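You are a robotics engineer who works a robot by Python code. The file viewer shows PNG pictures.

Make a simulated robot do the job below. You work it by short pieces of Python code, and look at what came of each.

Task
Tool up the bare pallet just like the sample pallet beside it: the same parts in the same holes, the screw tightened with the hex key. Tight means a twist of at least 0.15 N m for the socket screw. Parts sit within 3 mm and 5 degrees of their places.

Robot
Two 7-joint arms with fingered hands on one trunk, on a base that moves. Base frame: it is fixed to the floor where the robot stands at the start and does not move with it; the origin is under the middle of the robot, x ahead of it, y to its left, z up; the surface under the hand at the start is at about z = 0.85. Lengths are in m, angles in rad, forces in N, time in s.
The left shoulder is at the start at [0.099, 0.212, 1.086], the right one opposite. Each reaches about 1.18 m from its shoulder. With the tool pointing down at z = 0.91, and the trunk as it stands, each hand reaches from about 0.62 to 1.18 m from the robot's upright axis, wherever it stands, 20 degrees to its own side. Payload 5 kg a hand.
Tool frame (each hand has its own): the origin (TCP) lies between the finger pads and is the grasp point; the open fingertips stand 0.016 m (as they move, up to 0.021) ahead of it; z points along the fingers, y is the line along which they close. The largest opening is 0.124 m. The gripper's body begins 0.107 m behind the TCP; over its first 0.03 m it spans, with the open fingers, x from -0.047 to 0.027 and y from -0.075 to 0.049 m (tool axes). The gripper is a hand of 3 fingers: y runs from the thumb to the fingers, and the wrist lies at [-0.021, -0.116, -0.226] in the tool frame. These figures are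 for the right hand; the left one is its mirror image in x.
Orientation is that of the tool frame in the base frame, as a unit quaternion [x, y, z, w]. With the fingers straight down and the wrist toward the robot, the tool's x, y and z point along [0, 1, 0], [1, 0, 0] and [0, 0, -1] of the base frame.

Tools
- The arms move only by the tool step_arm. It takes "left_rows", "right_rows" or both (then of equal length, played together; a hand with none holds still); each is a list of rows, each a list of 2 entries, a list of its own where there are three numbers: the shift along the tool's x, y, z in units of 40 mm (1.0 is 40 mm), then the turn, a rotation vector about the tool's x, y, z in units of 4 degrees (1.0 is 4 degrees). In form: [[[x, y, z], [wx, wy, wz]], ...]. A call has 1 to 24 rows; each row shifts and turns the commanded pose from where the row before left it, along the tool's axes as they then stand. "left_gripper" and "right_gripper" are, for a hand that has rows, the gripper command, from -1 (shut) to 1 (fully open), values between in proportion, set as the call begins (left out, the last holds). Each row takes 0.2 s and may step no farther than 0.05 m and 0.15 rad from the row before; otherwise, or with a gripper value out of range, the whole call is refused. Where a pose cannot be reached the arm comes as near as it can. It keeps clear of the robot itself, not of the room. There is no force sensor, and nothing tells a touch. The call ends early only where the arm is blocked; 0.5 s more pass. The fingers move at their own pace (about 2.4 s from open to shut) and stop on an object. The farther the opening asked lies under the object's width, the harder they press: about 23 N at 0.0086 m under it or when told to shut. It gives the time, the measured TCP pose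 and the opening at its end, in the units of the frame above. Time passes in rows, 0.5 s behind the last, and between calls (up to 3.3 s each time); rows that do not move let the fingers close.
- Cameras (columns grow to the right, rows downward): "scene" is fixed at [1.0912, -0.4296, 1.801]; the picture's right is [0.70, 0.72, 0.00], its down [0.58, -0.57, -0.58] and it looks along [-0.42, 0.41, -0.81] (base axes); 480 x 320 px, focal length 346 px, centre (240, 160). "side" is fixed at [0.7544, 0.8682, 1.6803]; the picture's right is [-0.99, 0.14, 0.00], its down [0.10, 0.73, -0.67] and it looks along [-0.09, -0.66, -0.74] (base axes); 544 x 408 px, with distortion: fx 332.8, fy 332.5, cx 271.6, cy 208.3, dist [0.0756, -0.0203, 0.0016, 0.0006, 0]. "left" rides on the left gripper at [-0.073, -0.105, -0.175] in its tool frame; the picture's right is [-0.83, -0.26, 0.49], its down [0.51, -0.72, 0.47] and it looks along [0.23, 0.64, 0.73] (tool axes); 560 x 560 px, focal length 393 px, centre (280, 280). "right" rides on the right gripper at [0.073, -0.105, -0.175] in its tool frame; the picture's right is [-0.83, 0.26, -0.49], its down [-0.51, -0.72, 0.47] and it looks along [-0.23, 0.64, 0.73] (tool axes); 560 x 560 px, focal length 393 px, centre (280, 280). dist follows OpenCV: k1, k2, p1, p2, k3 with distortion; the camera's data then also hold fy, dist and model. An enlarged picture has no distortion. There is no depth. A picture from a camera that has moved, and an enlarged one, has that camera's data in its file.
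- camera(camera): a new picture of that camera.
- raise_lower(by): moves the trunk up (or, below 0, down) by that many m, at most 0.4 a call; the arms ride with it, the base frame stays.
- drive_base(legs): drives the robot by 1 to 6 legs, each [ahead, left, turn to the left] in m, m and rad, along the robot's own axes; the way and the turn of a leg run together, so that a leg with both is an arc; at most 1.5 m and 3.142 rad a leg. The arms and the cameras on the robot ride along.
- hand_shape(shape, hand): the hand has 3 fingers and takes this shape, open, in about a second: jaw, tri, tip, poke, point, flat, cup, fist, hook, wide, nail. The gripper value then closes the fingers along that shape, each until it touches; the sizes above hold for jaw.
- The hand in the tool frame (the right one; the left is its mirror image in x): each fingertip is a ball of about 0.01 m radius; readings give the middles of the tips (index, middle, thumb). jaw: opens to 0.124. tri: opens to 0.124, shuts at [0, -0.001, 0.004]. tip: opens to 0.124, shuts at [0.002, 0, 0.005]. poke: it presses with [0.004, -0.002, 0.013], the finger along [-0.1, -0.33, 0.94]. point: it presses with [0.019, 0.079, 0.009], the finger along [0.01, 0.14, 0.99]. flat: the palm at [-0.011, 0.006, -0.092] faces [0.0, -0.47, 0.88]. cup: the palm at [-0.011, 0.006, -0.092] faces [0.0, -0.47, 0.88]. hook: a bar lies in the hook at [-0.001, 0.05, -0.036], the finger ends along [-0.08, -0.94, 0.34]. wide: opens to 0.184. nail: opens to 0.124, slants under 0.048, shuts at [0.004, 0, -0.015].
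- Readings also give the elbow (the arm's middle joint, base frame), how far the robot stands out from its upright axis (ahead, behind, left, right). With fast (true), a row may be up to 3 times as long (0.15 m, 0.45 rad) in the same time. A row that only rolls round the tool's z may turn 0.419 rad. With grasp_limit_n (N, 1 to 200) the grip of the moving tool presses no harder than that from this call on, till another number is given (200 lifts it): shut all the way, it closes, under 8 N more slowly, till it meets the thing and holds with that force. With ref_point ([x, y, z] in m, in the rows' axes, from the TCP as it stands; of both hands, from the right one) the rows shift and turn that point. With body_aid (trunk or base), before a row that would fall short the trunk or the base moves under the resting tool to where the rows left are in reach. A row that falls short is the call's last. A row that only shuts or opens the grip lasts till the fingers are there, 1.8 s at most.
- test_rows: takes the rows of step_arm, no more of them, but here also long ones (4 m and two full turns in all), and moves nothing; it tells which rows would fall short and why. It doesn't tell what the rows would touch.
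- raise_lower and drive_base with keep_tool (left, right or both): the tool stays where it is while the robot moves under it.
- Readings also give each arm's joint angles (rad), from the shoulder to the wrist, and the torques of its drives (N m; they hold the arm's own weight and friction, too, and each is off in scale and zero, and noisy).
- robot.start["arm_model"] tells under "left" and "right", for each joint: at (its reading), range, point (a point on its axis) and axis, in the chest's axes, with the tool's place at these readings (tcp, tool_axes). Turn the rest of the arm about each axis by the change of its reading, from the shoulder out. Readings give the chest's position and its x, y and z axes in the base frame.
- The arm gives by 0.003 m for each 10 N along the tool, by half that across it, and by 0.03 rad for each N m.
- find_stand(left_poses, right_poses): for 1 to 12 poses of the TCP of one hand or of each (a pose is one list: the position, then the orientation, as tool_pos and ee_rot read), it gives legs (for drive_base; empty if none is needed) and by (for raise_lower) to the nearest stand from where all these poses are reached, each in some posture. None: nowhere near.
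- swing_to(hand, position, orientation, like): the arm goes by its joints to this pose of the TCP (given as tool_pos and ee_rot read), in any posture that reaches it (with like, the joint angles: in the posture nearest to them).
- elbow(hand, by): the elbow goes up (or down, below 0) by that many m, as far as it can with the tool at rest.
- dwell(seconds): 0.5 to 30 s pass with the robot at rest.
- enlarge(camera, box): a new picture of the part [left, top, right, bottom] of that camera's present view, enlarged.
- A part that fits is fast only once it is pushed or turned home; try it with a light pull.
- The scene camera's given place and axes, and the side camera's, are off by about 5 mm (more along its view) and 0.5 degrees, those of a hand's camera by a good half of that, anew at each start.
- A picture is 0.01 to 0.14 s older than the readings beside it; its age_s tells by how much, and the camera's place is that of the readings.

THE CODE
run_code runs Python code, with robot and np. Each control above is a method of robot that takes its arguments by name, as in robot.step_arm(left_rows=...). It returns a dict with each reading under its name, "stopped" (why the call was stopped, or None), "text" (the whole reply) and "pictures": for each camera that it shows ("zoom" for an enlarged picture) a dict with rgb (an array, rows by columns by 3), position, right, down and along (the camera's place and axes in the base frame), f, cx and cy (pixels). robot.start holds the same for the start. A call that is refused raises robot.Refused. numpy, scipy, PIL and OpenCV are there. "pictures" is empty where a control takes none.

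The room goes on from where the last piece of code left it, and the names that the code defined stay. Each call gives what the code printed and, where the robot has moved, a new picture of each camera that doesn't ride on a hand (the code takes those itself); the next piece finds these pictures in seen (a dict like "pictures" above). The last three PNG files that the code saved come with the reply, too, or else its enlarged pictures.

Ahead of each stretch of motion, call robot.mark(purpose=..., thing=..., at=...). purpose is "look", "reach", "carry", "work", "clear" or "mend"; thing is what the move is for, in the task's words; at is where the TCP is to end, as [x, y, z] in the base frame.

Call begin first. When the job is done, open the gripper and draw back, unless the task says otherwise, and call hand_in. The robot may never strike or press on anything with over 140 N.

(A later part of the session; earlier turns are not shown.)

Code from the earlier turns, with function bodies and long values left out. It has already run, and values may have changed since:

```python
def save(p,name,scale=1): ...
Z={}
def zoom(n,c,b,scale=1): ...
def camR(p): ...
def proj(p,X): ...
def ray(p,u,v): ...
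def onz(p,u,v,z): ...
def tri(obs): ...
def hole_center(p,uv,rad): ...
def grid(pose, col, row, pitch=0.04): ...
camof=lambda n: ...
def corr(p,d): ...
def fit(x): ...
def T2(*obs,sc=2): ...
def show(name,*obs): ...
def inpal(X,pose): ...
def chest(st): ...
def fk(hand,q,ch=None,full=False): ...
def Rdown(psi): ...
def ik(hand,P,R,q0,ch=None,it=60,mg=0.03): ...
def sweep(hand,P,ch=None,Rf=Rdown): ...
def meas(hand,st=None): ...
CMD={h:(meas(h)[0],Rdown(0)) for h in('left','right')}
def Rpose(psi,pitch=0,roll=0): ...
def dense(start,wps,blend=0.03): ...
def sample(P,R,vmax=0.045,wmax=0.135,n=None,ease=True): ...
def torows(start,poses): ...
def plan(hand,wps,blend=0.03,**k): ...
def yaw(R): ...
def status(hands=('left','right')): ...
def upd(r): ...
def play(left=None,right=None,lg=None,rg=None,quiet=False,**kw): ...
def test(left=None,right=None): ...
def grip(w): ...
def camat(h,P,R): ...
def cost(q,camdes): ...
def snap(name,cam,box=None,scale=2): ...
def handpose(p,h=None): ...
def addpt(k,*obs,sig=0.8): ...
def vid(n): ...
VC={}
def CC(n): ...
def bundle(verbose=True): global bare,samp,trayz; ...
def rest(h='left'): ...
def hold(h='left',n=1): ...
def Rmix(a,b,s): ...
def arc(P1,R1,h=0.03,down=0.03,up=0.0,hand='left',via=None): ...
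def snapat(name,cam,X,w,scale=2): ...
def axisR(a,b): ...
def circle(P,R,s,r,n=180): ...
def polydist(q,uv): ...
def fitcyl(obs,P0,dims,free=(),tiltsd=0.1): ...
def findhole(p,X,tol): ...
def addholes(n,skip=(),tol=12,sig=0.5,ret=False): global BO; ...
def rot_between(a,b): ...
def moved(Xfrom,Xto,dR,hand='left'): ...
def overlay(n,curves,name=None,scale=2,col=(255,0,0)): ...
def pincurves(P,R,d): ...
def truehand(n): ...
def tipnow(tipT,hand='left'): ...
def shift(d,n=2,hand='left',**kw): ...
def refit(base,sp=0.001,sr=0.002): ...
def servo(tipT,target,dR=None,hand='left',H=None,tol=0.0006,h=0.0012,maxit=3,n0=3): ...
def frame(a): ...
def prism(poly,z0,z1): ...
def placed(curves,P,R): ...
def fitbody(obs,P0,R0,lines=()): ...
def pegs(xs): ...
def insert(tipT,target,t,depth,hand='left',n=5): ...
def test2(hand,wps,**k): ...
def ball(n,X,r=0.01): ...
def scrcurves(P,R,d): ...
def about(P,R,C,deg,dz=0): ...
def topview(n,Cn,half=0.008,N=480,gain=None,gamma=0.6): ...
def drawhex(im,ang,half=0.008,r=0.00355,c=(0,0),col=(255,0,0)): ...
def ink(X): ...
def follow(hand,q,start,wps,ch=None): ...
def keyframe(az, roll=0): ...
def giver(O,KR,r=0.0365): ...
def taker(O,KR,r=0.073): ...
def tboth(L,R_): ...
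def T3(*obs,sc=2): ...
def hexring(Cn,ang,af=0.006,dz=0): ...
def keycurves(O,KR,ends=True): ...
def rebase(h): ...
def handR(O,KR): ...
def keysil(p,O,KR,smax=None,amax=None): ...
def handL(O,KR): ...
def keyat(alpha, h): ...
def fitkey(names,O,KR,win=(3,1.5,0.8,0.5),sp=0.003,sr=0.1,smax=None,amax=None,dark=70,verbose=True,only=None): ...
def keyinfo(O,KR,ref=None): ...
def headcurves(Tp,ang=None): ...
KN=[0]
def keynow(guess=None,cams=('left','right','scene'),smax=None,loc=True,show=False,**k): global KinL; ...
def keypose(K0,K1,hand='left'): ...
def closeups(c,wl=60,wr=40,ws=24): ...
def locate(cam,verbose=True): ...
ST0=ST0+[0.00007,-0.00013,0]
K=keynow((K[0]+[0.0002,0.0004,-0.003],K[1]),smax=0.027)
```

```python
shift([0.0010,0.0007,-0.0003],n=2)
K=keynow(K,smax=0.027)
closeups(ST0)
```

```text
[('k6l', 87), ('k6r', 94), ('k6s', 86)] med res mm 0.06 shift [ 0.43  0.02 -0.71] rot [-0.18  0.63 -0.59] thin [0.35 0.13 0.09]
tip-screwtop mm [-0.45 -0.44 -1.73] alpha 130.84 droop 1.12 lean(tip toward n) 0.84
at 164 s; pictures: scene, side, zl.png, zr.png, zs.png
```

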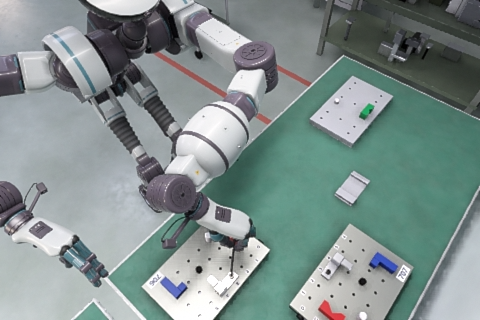

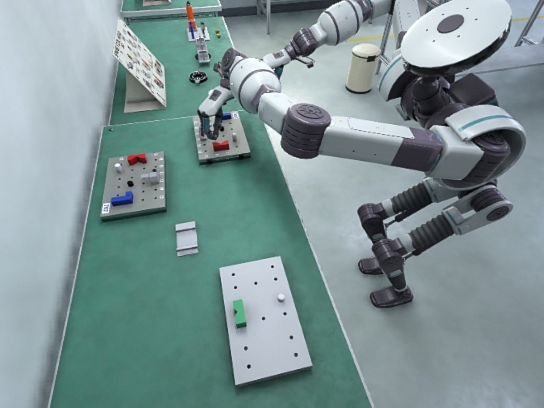

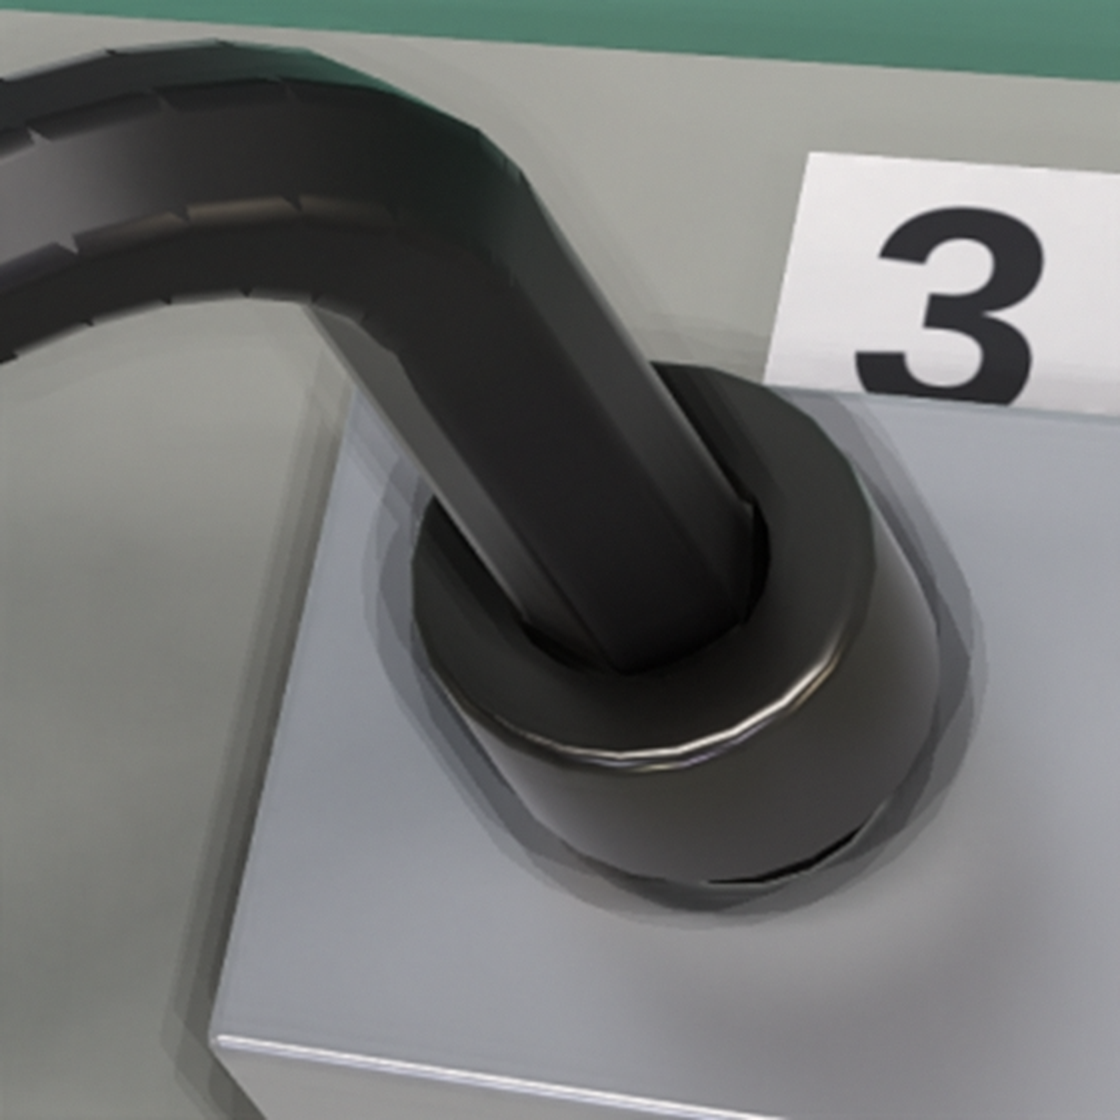

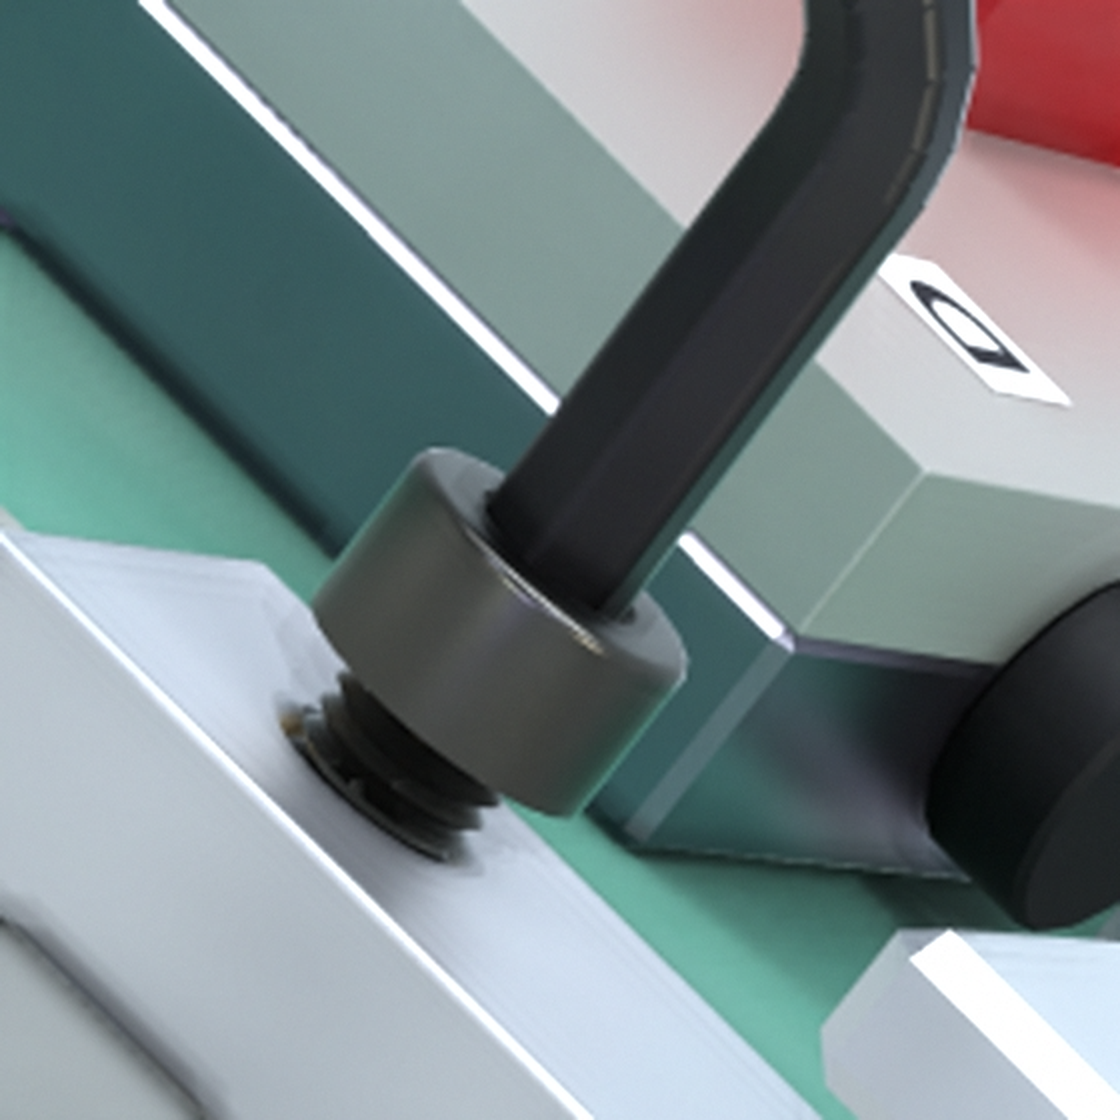

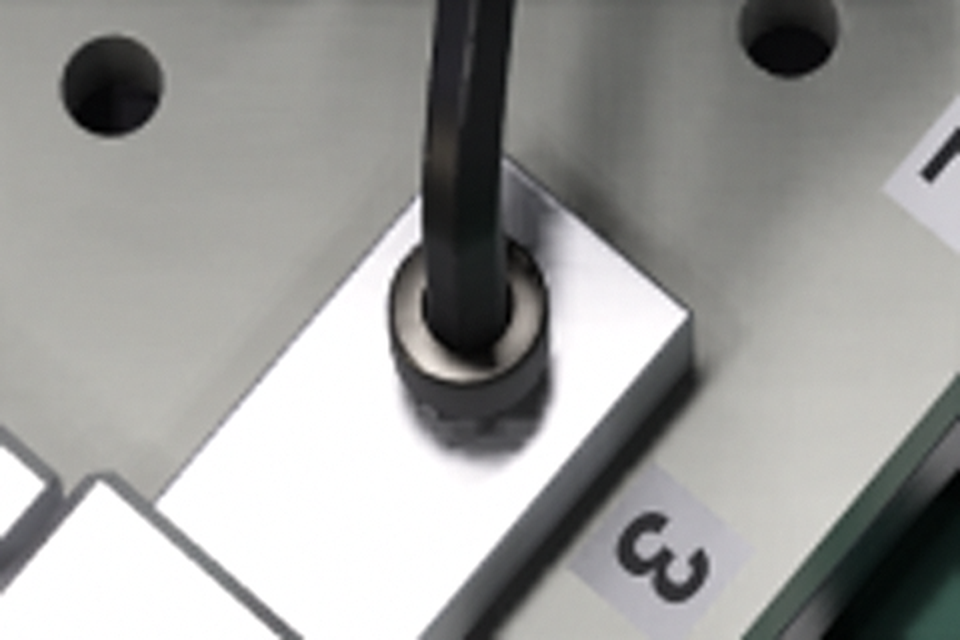

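```python
shift([0.0006,0.0005,-0.0015],n=2)
K=keynow((K[0]+[0.0003,0.0003,-0.0015],K[1]),smax=0.026)
status(['left'])
closeups(ST0)
```

```text
[('k7l', 85), ('k7r', 78), ('k7s', 86)] med res mm 0.07 shift [-0.18 -0.01  0.82] rot [-0.71  0.48 -0.98] thin [0.28 0.14 0.08]
tip-screwtop mm [-0.61 -0.55 -2.39] alpha 129.87 droop 1.36 lean(tip toward n) 1.67
left [ 0.8317 -0.1992  0.9353] psi 43.7 err mm [0.4 0.3 0.3] deg [-0.24  0.15  0.15] grip 0.0011
   tips [[-8.7, 7.0, 5.5], [16.0, 8.5, 4.7], [-0.2, -12.8, 3.3]] q [2.388, -0.073, -1.651, 1.236, 1.114, -1.866, 1.969]
at 165 s; pictures: scene, side, zl.png, zr.png, zs.png
```

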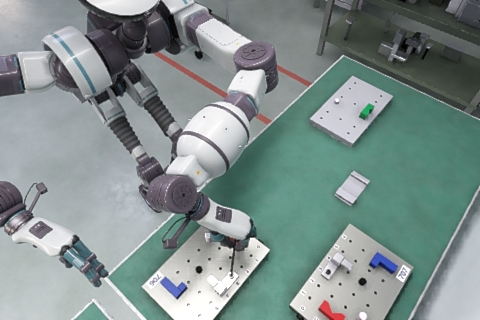

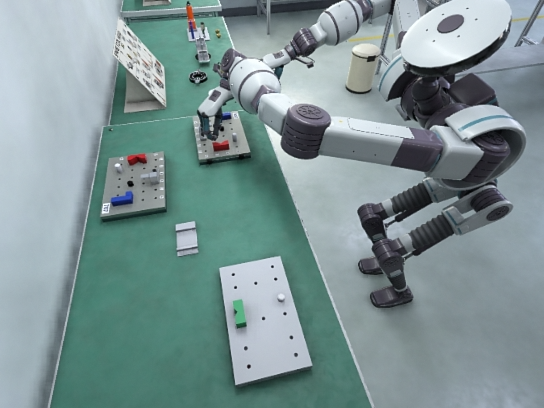

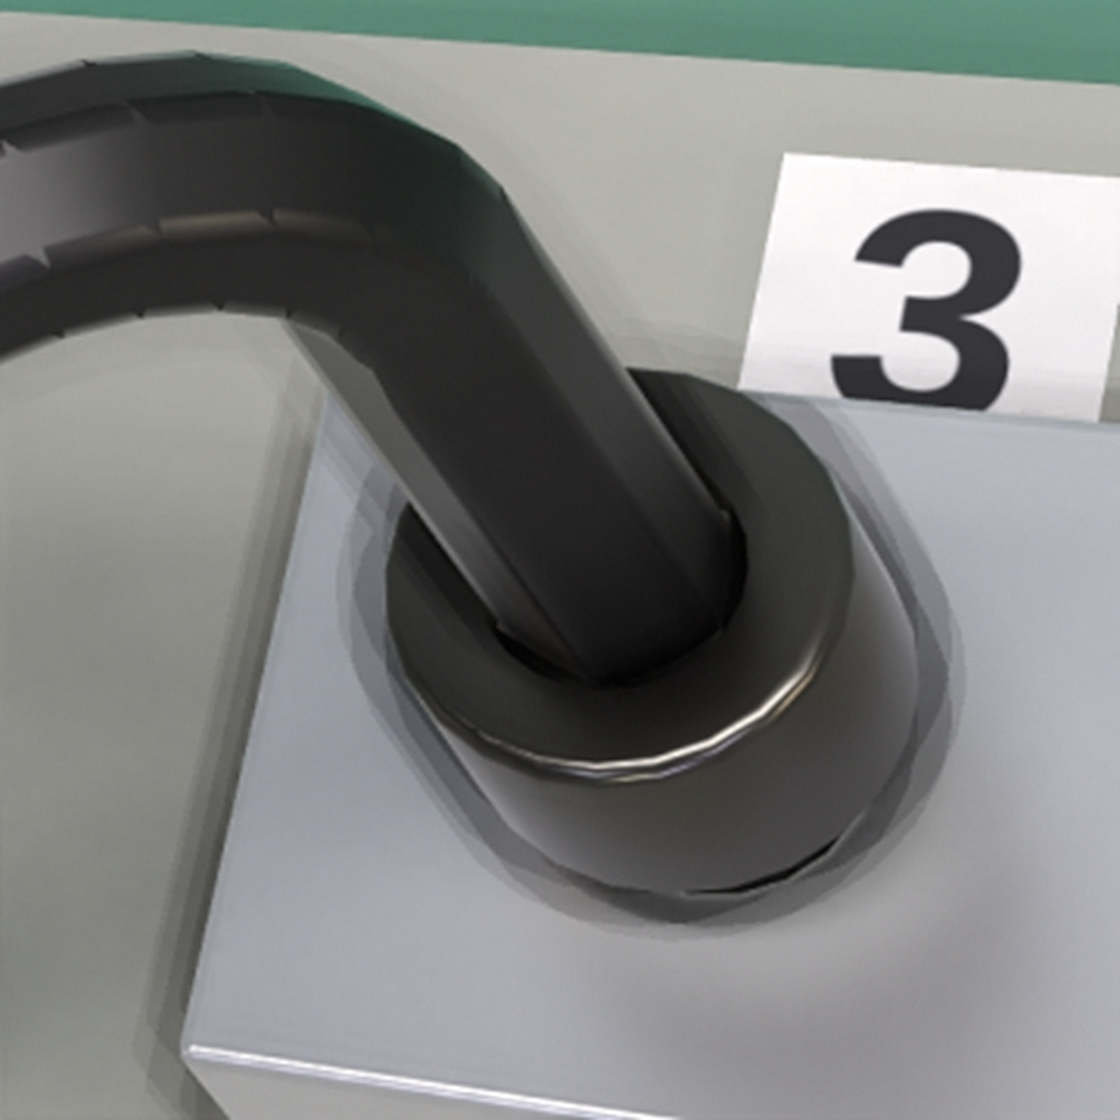

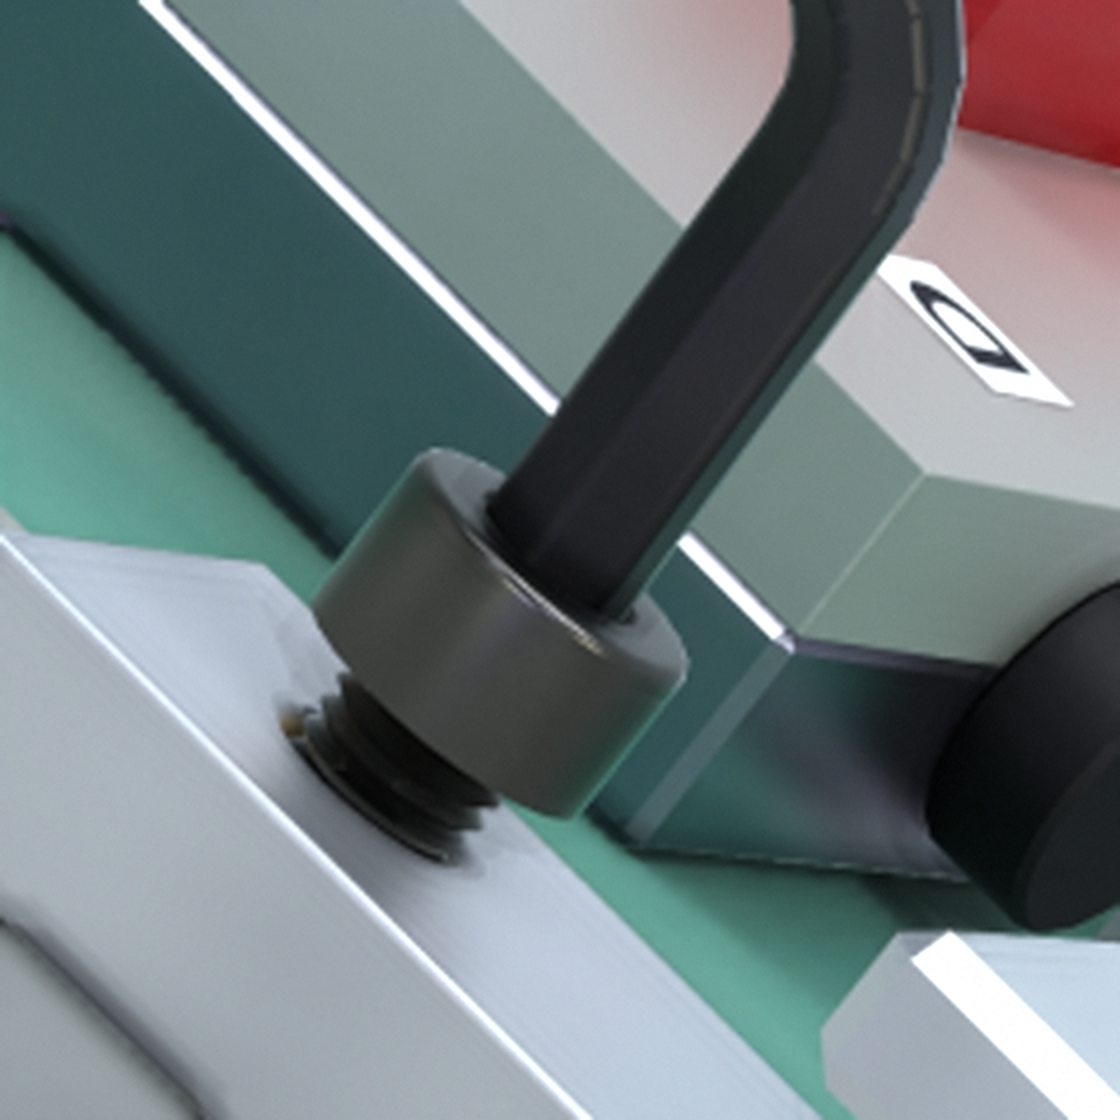

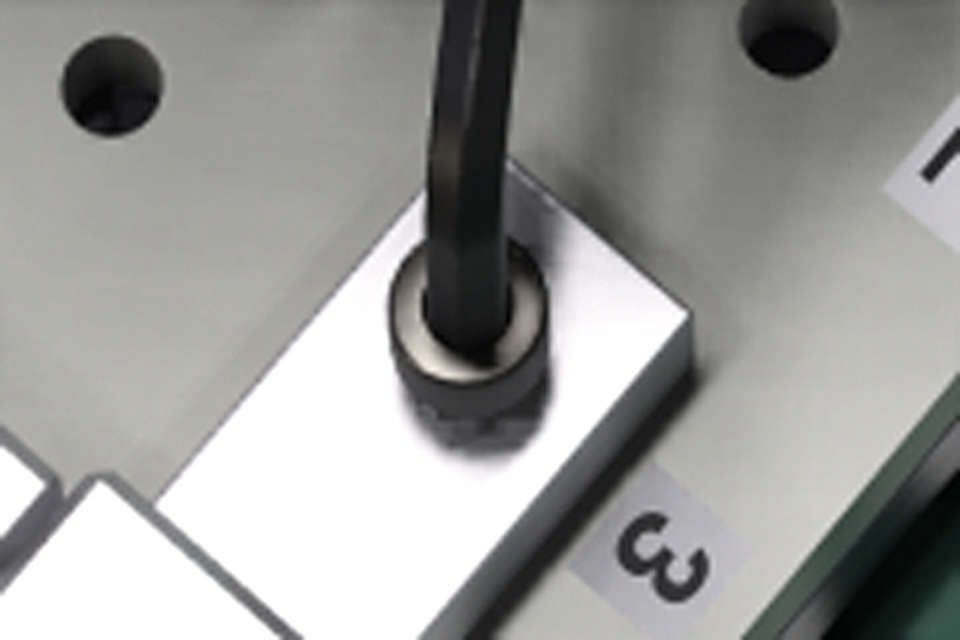

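```python
shift([-0.0009,-0.0008,-0.0028],n=3)
K=keynow((K[0]+[0,0,-0.002],K[1]),smax=0.025)
status(['left'])
closeups(ST0)
```

```text
[('k8l', 84), ('k8r', 89), ('k8s', 84)] med res mm 0.06 shift [-0.48 -0.01  0.26] rot [ 0.2  -1.44  0.78] thin [0.41 0.13 0.1 ]
tip-screwtop mm [-0.26 -0.45 -4.13] alpha 130.62 droop 2.14 lean(tip toward n) 0.44
left [ 0.8306 -0.1986  0.9325] psi 43.7 err mm [0.2 1.7 0.3] deg [-0.24  0.15  0.15] grip 0.0011
   tips [[-8.7, 7.0, 5.5], [16.0, 8.5, 4.7], [-0.2, -12.8, 3.3]] q [2.384, -0.075, -1.653, 1.237, 1.11, -1.866, 1.972]
at 165 s; pictures: scene, side, zl.png, zr.png, zs.png
```

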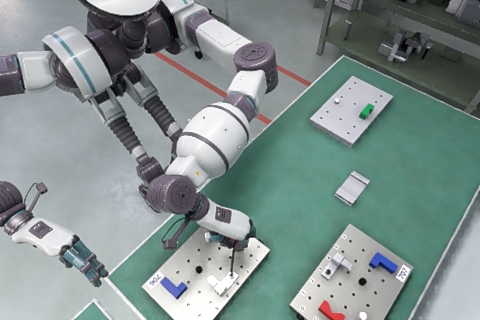

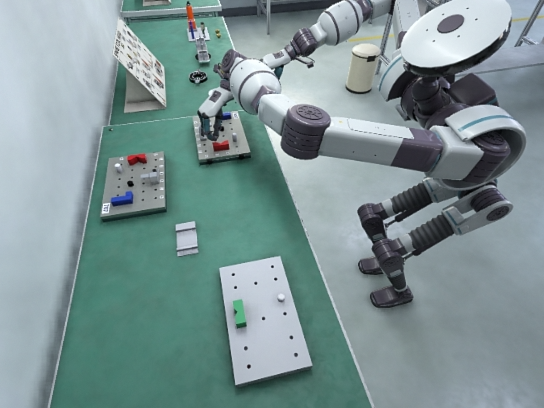

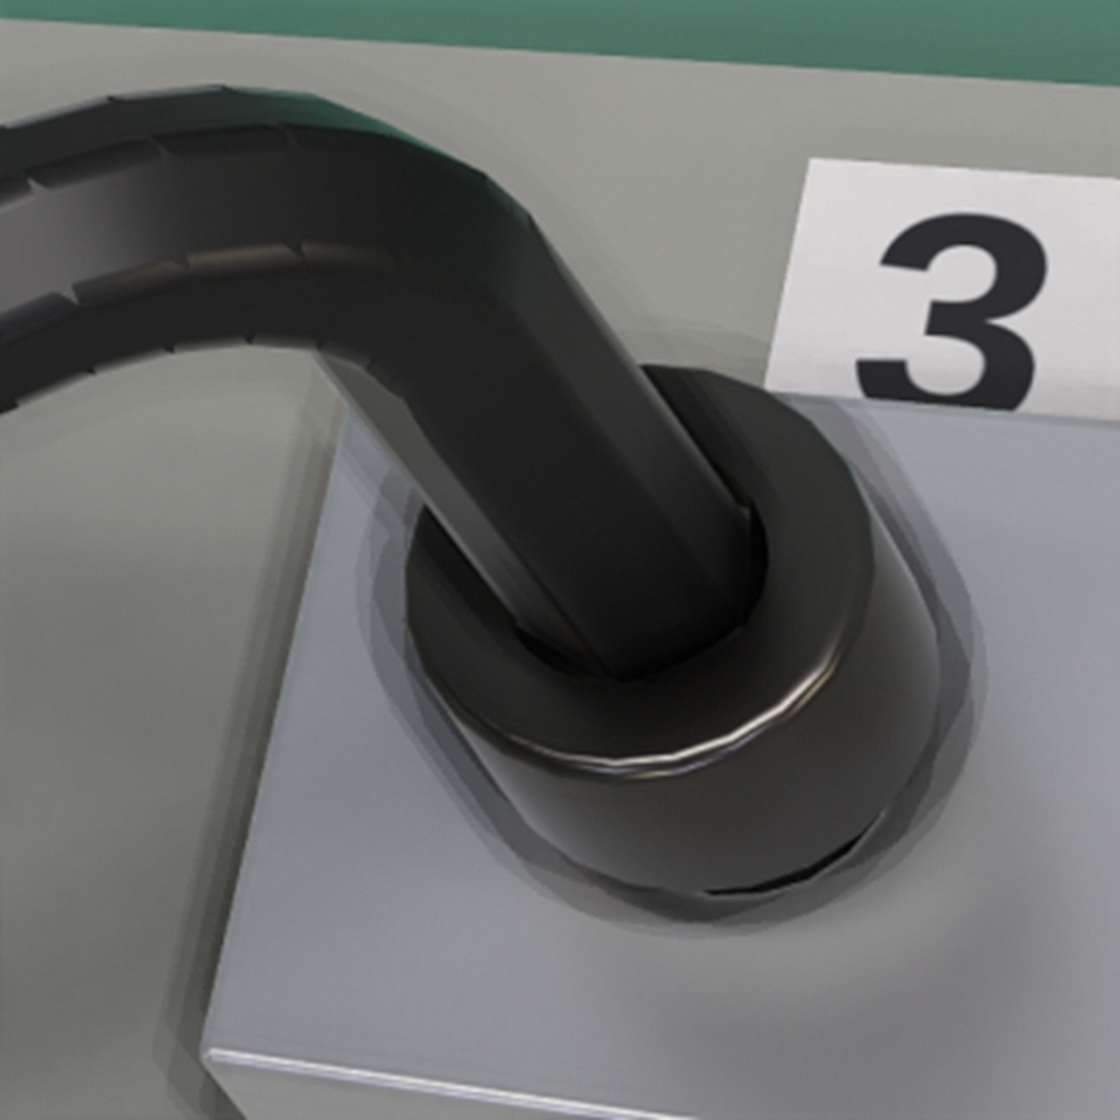

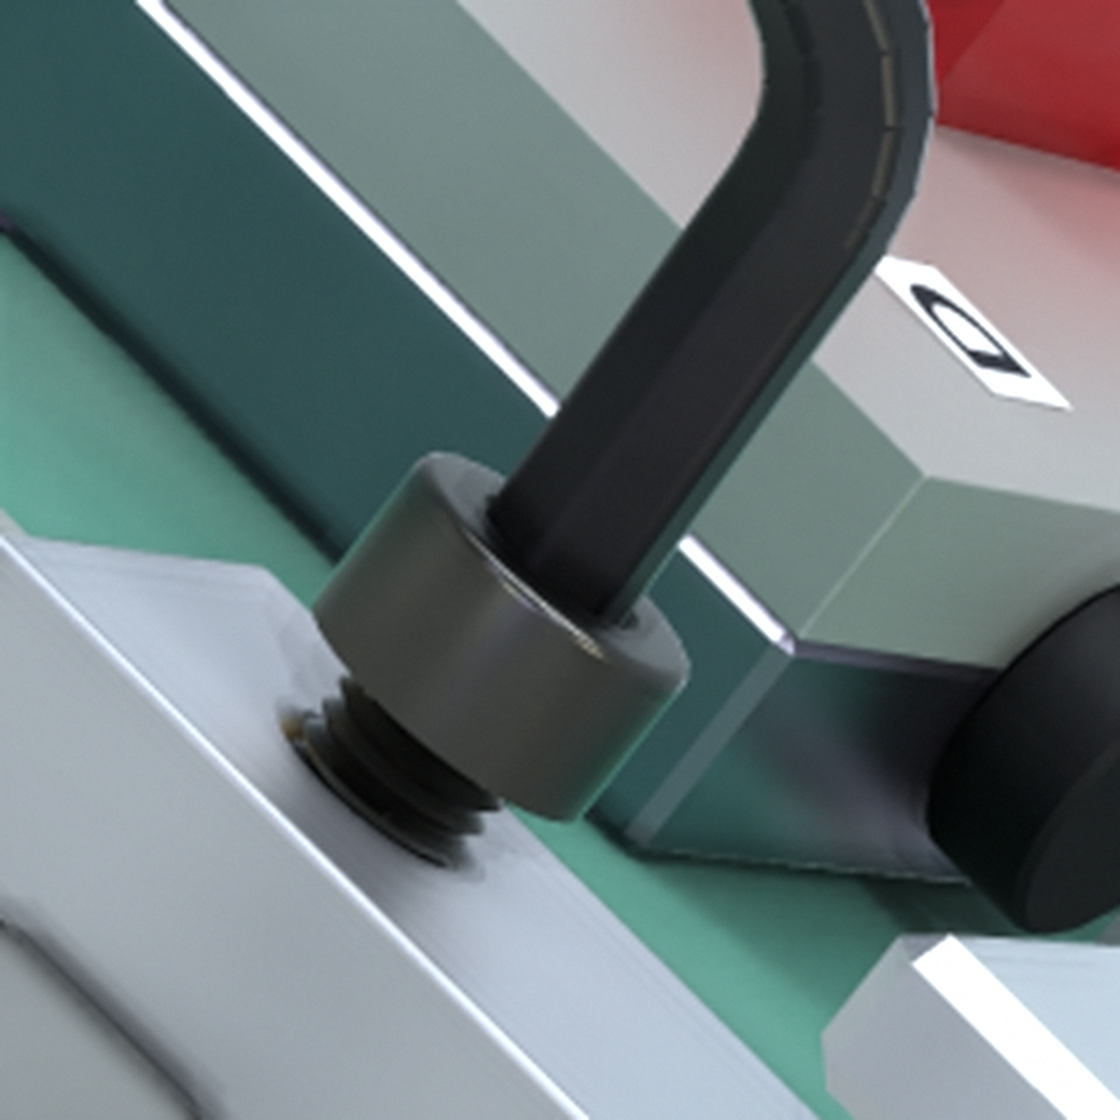

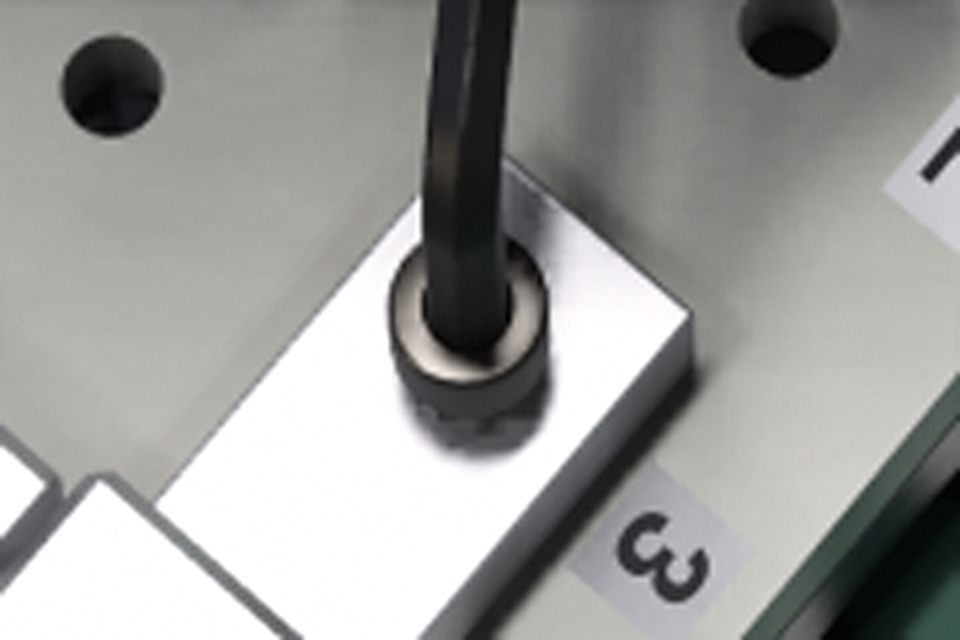

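```python
AX=ST0+[-0.0003,-0.0003,0]
P,R=CMD['left'];ps=[about(P,R,AX,d) for d in(-2.5,-7,-10)]
robot.mark(purpose='work',thing='socket screw',at=ps[-1][0].tolist())
Z['zl0']=Z['zl'];Z['zr0']=Z['zr']
play(left=ps)
K=keynow(about(*K,AX,-10),smax=0.025)
closeups(ST0)
```

```text
left [ 0.8404 -0.1931  0.9328] psi 33.4 err mm [-0.   0.3  0.6] deg [ 0.04  0.08 -0.16] grip 0.0011
   tips [[-8.7, 7.0, 5.5], [16.0, 8.5, 4.7], [-0.2, -12.8, 3.3]] q [2.395, -0.017, -1.665, 1.309, 1.08, -1.754, 1.843]
[('k9l', 89), ('k9r', 39), ('k9s', 86)] med res mm 0.09 shift [-0.08 -0.28  1.  ] rot [ 0.35 -1.63  0.62] thin [0.21 0.16 0.14]
tip-screwtop mm [ 0.56 -0.53 -3.11] alpha 121.17 droop 2.67 lean(tip toward n) -1.14
at 166 s; pictures: scene, side, zl.png, zr.png, zs.png
```

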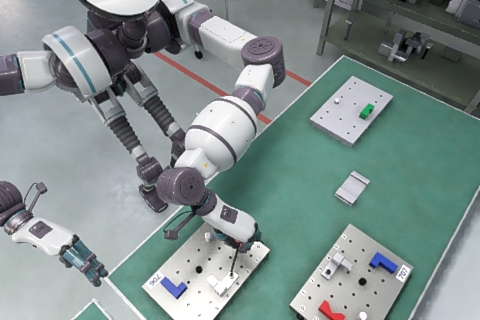

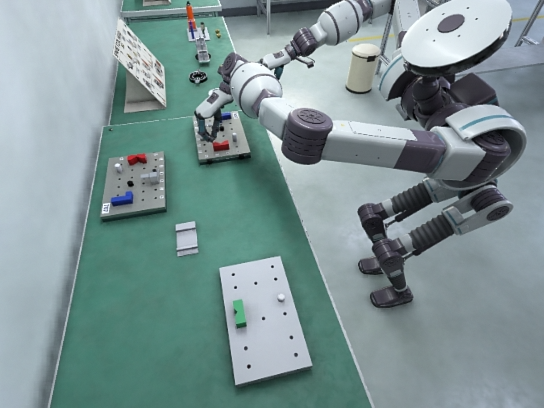

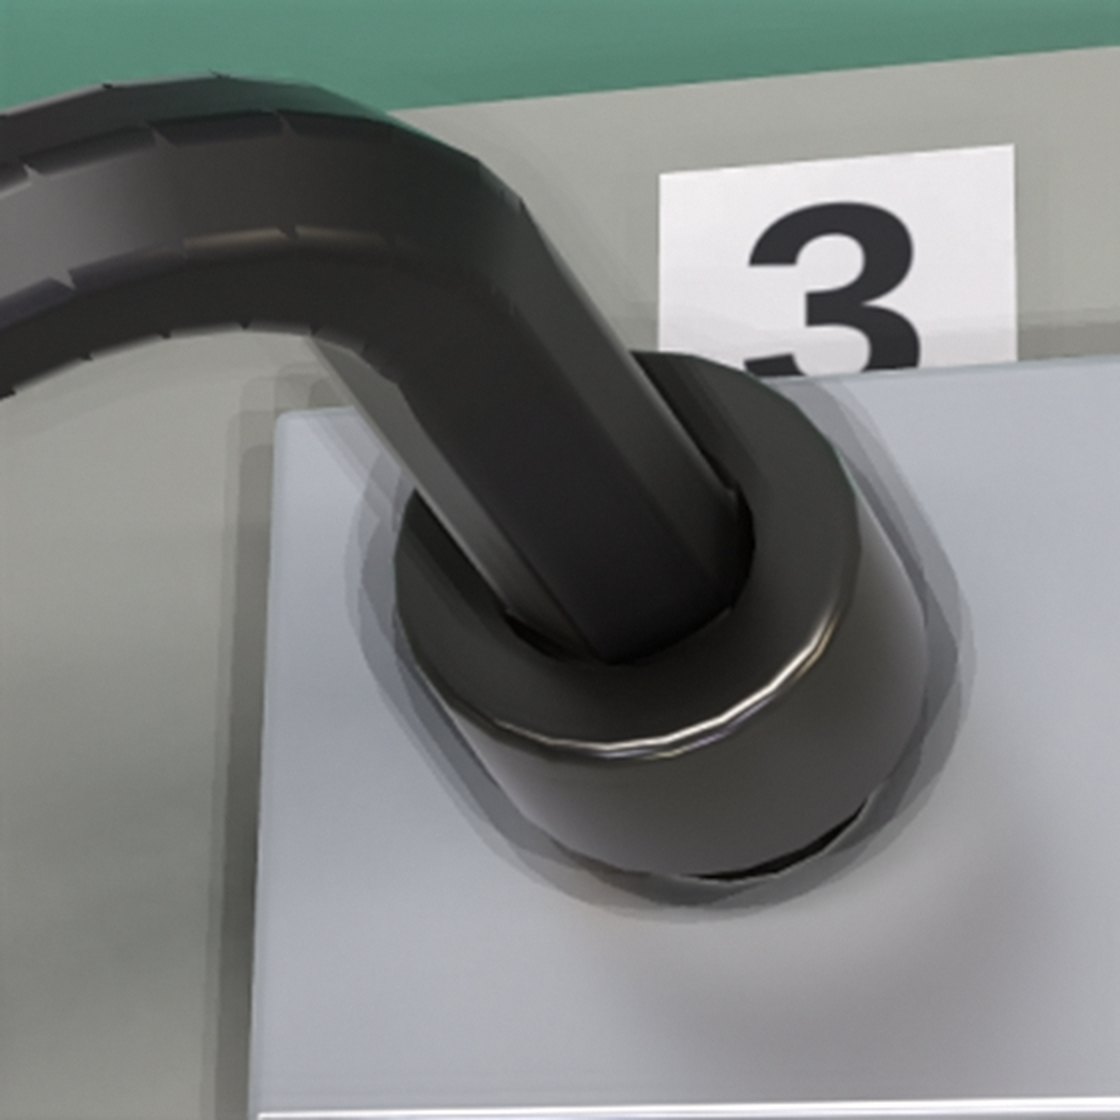

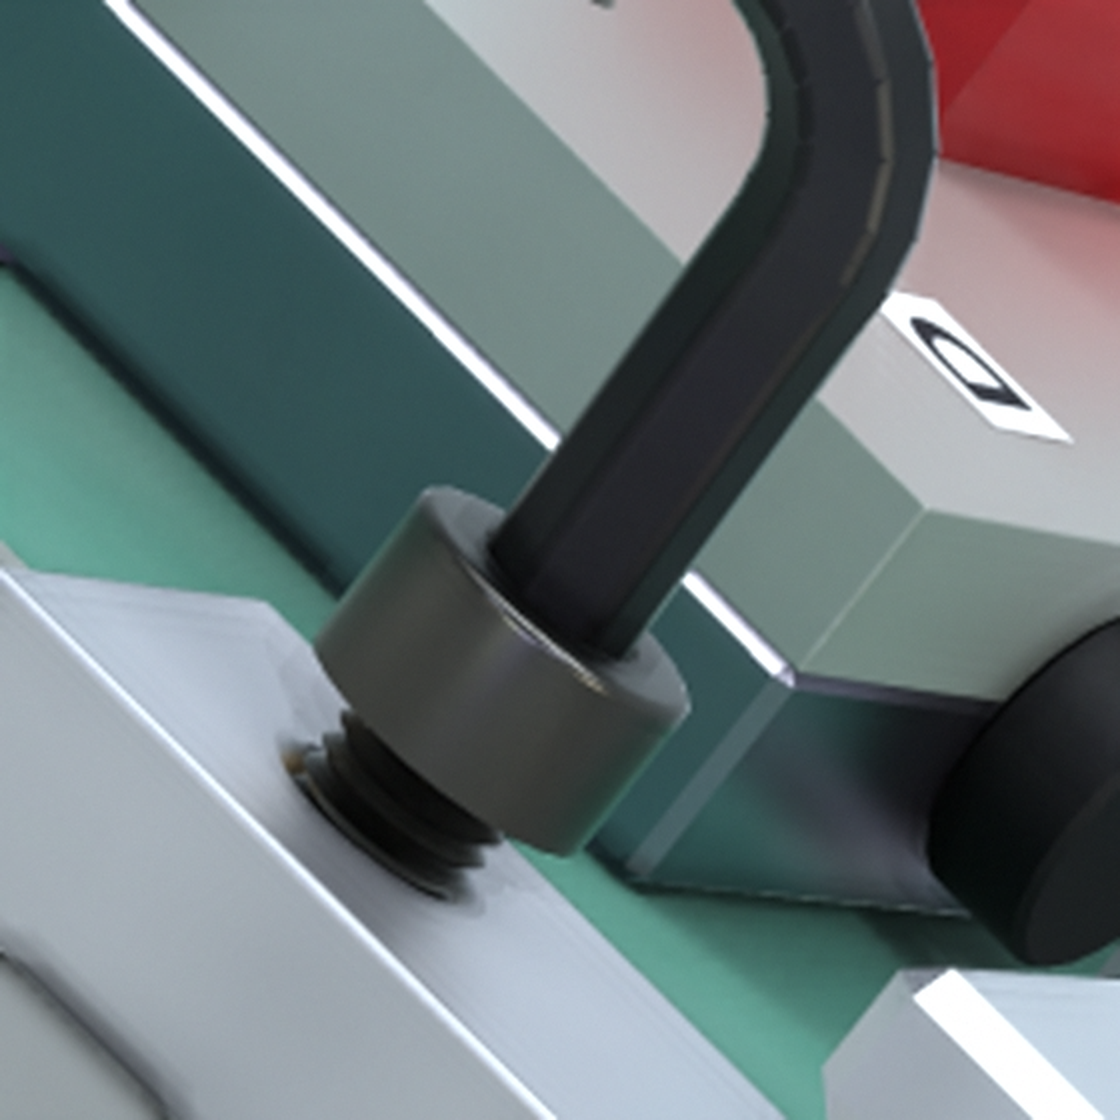

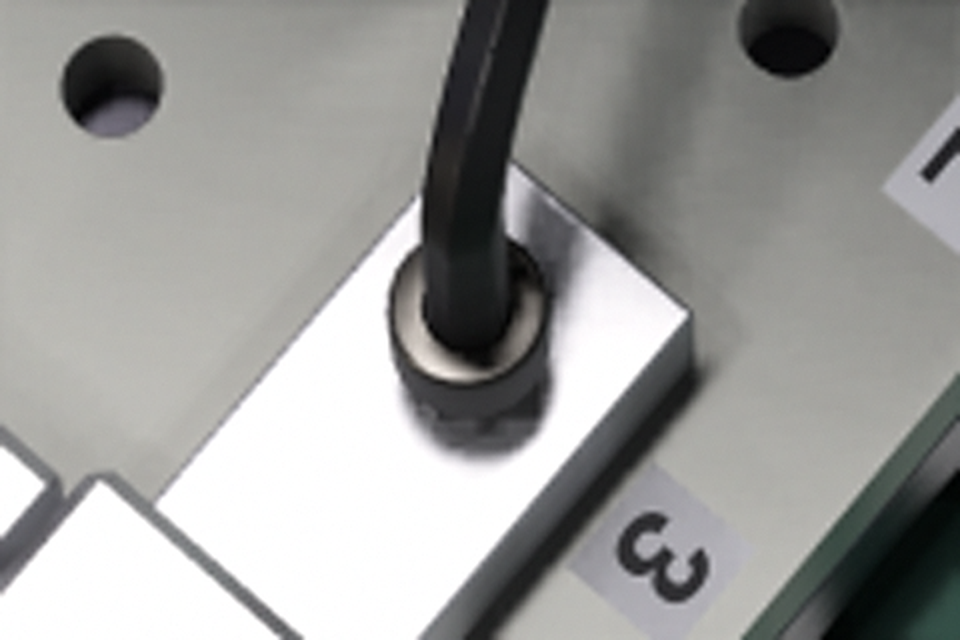

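```python
def keynow(guess,cams=('left','right','scene'),smax=0.025,show=False,**k):
    KN[0]+=1;b='k%d'%KN[0];O,KR=guess
    c=O+0.028*KR[:,0]+0.012*KR[:,1];ns=[]
    for cam,w in(('left',230),('right',110),('scene',60)):
        if cam in cams:
            snap('tmp',cam,None,0)
            if cam!='scene' and vid('tmp') not in VC:locate(cam,False)
            snapat(b+cam[0],cam,c,w,0);ns.append(b+cam[0])
    O,KR=fitkey(ns,O,KR,smax=smax,**k);keyinfo(O,KR)
    if show:
        for n in ns:overlay(n,keycurves(O,KR),name='o'+n[-1])
    return O,KR
K=keynow(K,show=True)
```

```text
[('k10l', 82), ('k10r', 79), ('k10s', 86)] med res mm 0.07 shift [-0.14  0.27 -0.62] rot [ 0.53  0.98 -0.03] thin [0.18 0.2  0.13]
tip-screwtop mm [-0.13  0.04 -3.75] alpha 121.17 droop 1.72 lean(tip toward n) -0.57
at 166 s; pictures: ol.png, or.png, os.png
```

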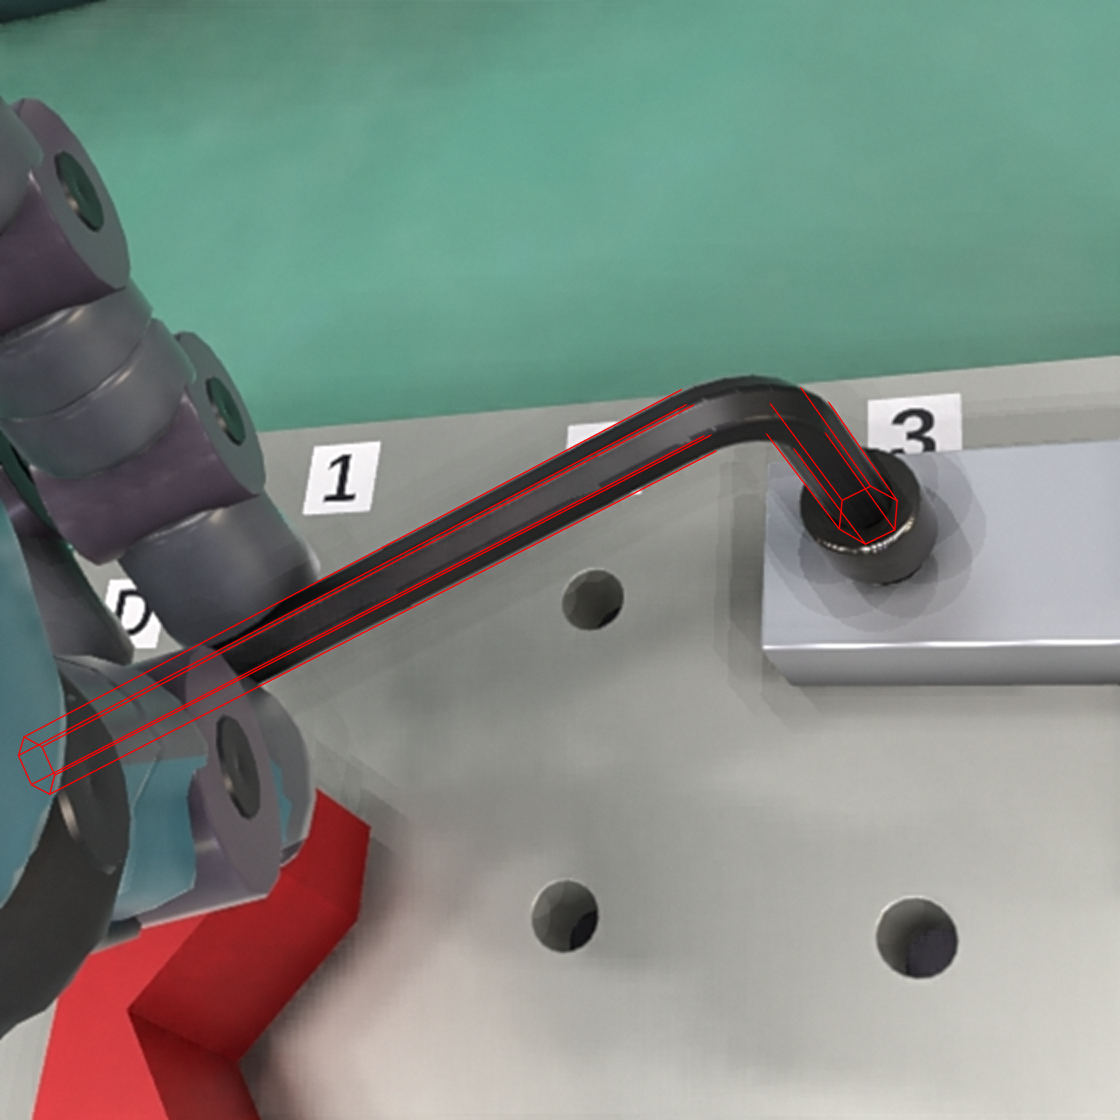

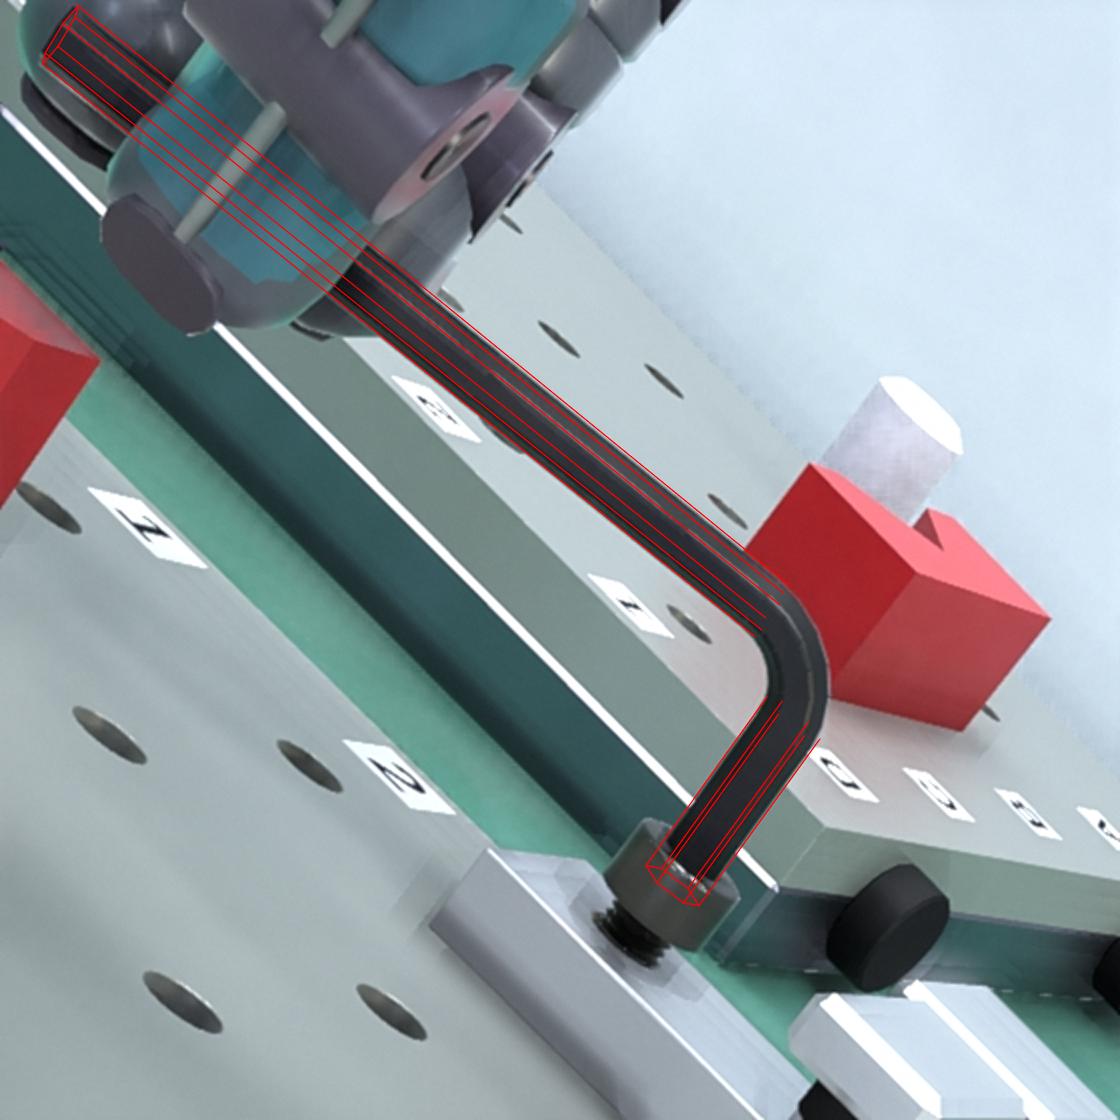

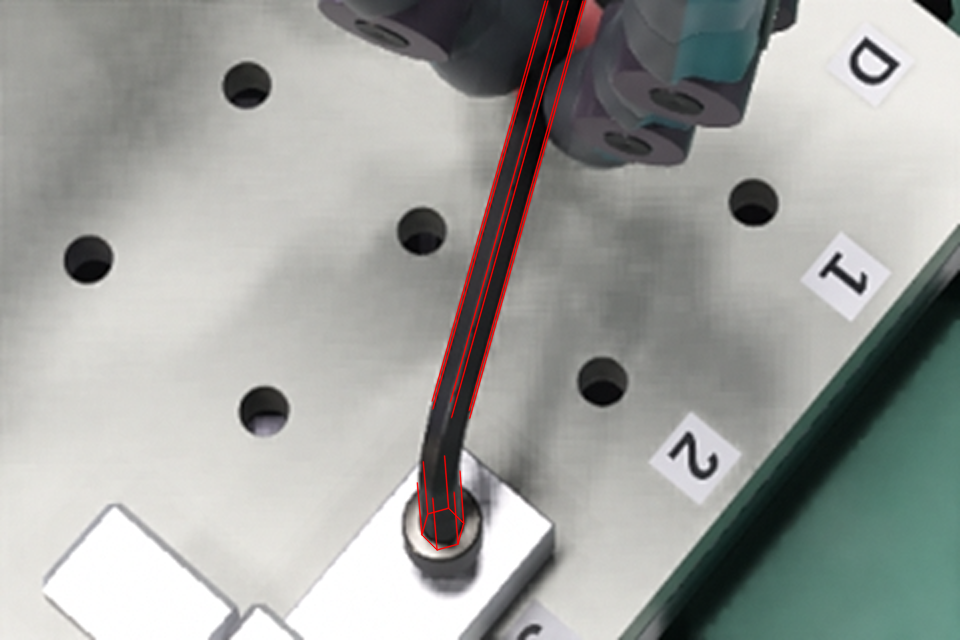

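```python
play(left=hold('left',1),lg=grip(0.014))
snapat('f0','right',K[0]+0.04*K[1][:,0]+[0,0,-0.01],130)
K1=keynow(K,win=(6,3,1.5,0.8,0.5))
snapat('f1','left',K[0]+0.04*K[1][:,0]+[0,0,-0.01],260)
```

```text
left [ 0.8408 -0.1931  0.9324] psi 33.5 err mm [0.4 0.3 0.2] deg [-0.01 -0.03 -0.06] grip 0.0139
   tips [[-7.8, 16.8, 5.5], [16.9, 16.2, 5.0], [-0.1, -17.6, 3.2]] q [2.395, -0.016, -1.665, 1.309, 1.08, -1.754, 1.845]
[('k11l', 93), ('k11r', 93), ('k11s', 104)] med res mm 0.07 shift [-0.4   1.24 -0.34] rot [-2.51 -0.52  2.35] thin [0.14 0.12 0.14]
tip-screwtop mm [-0.18 -0.09 -4.03] alpha 123.57 droop 4.12 lean(tip toward n) 0.33
at 168 s; pictures: scene, side, f0.png, f1.png
```

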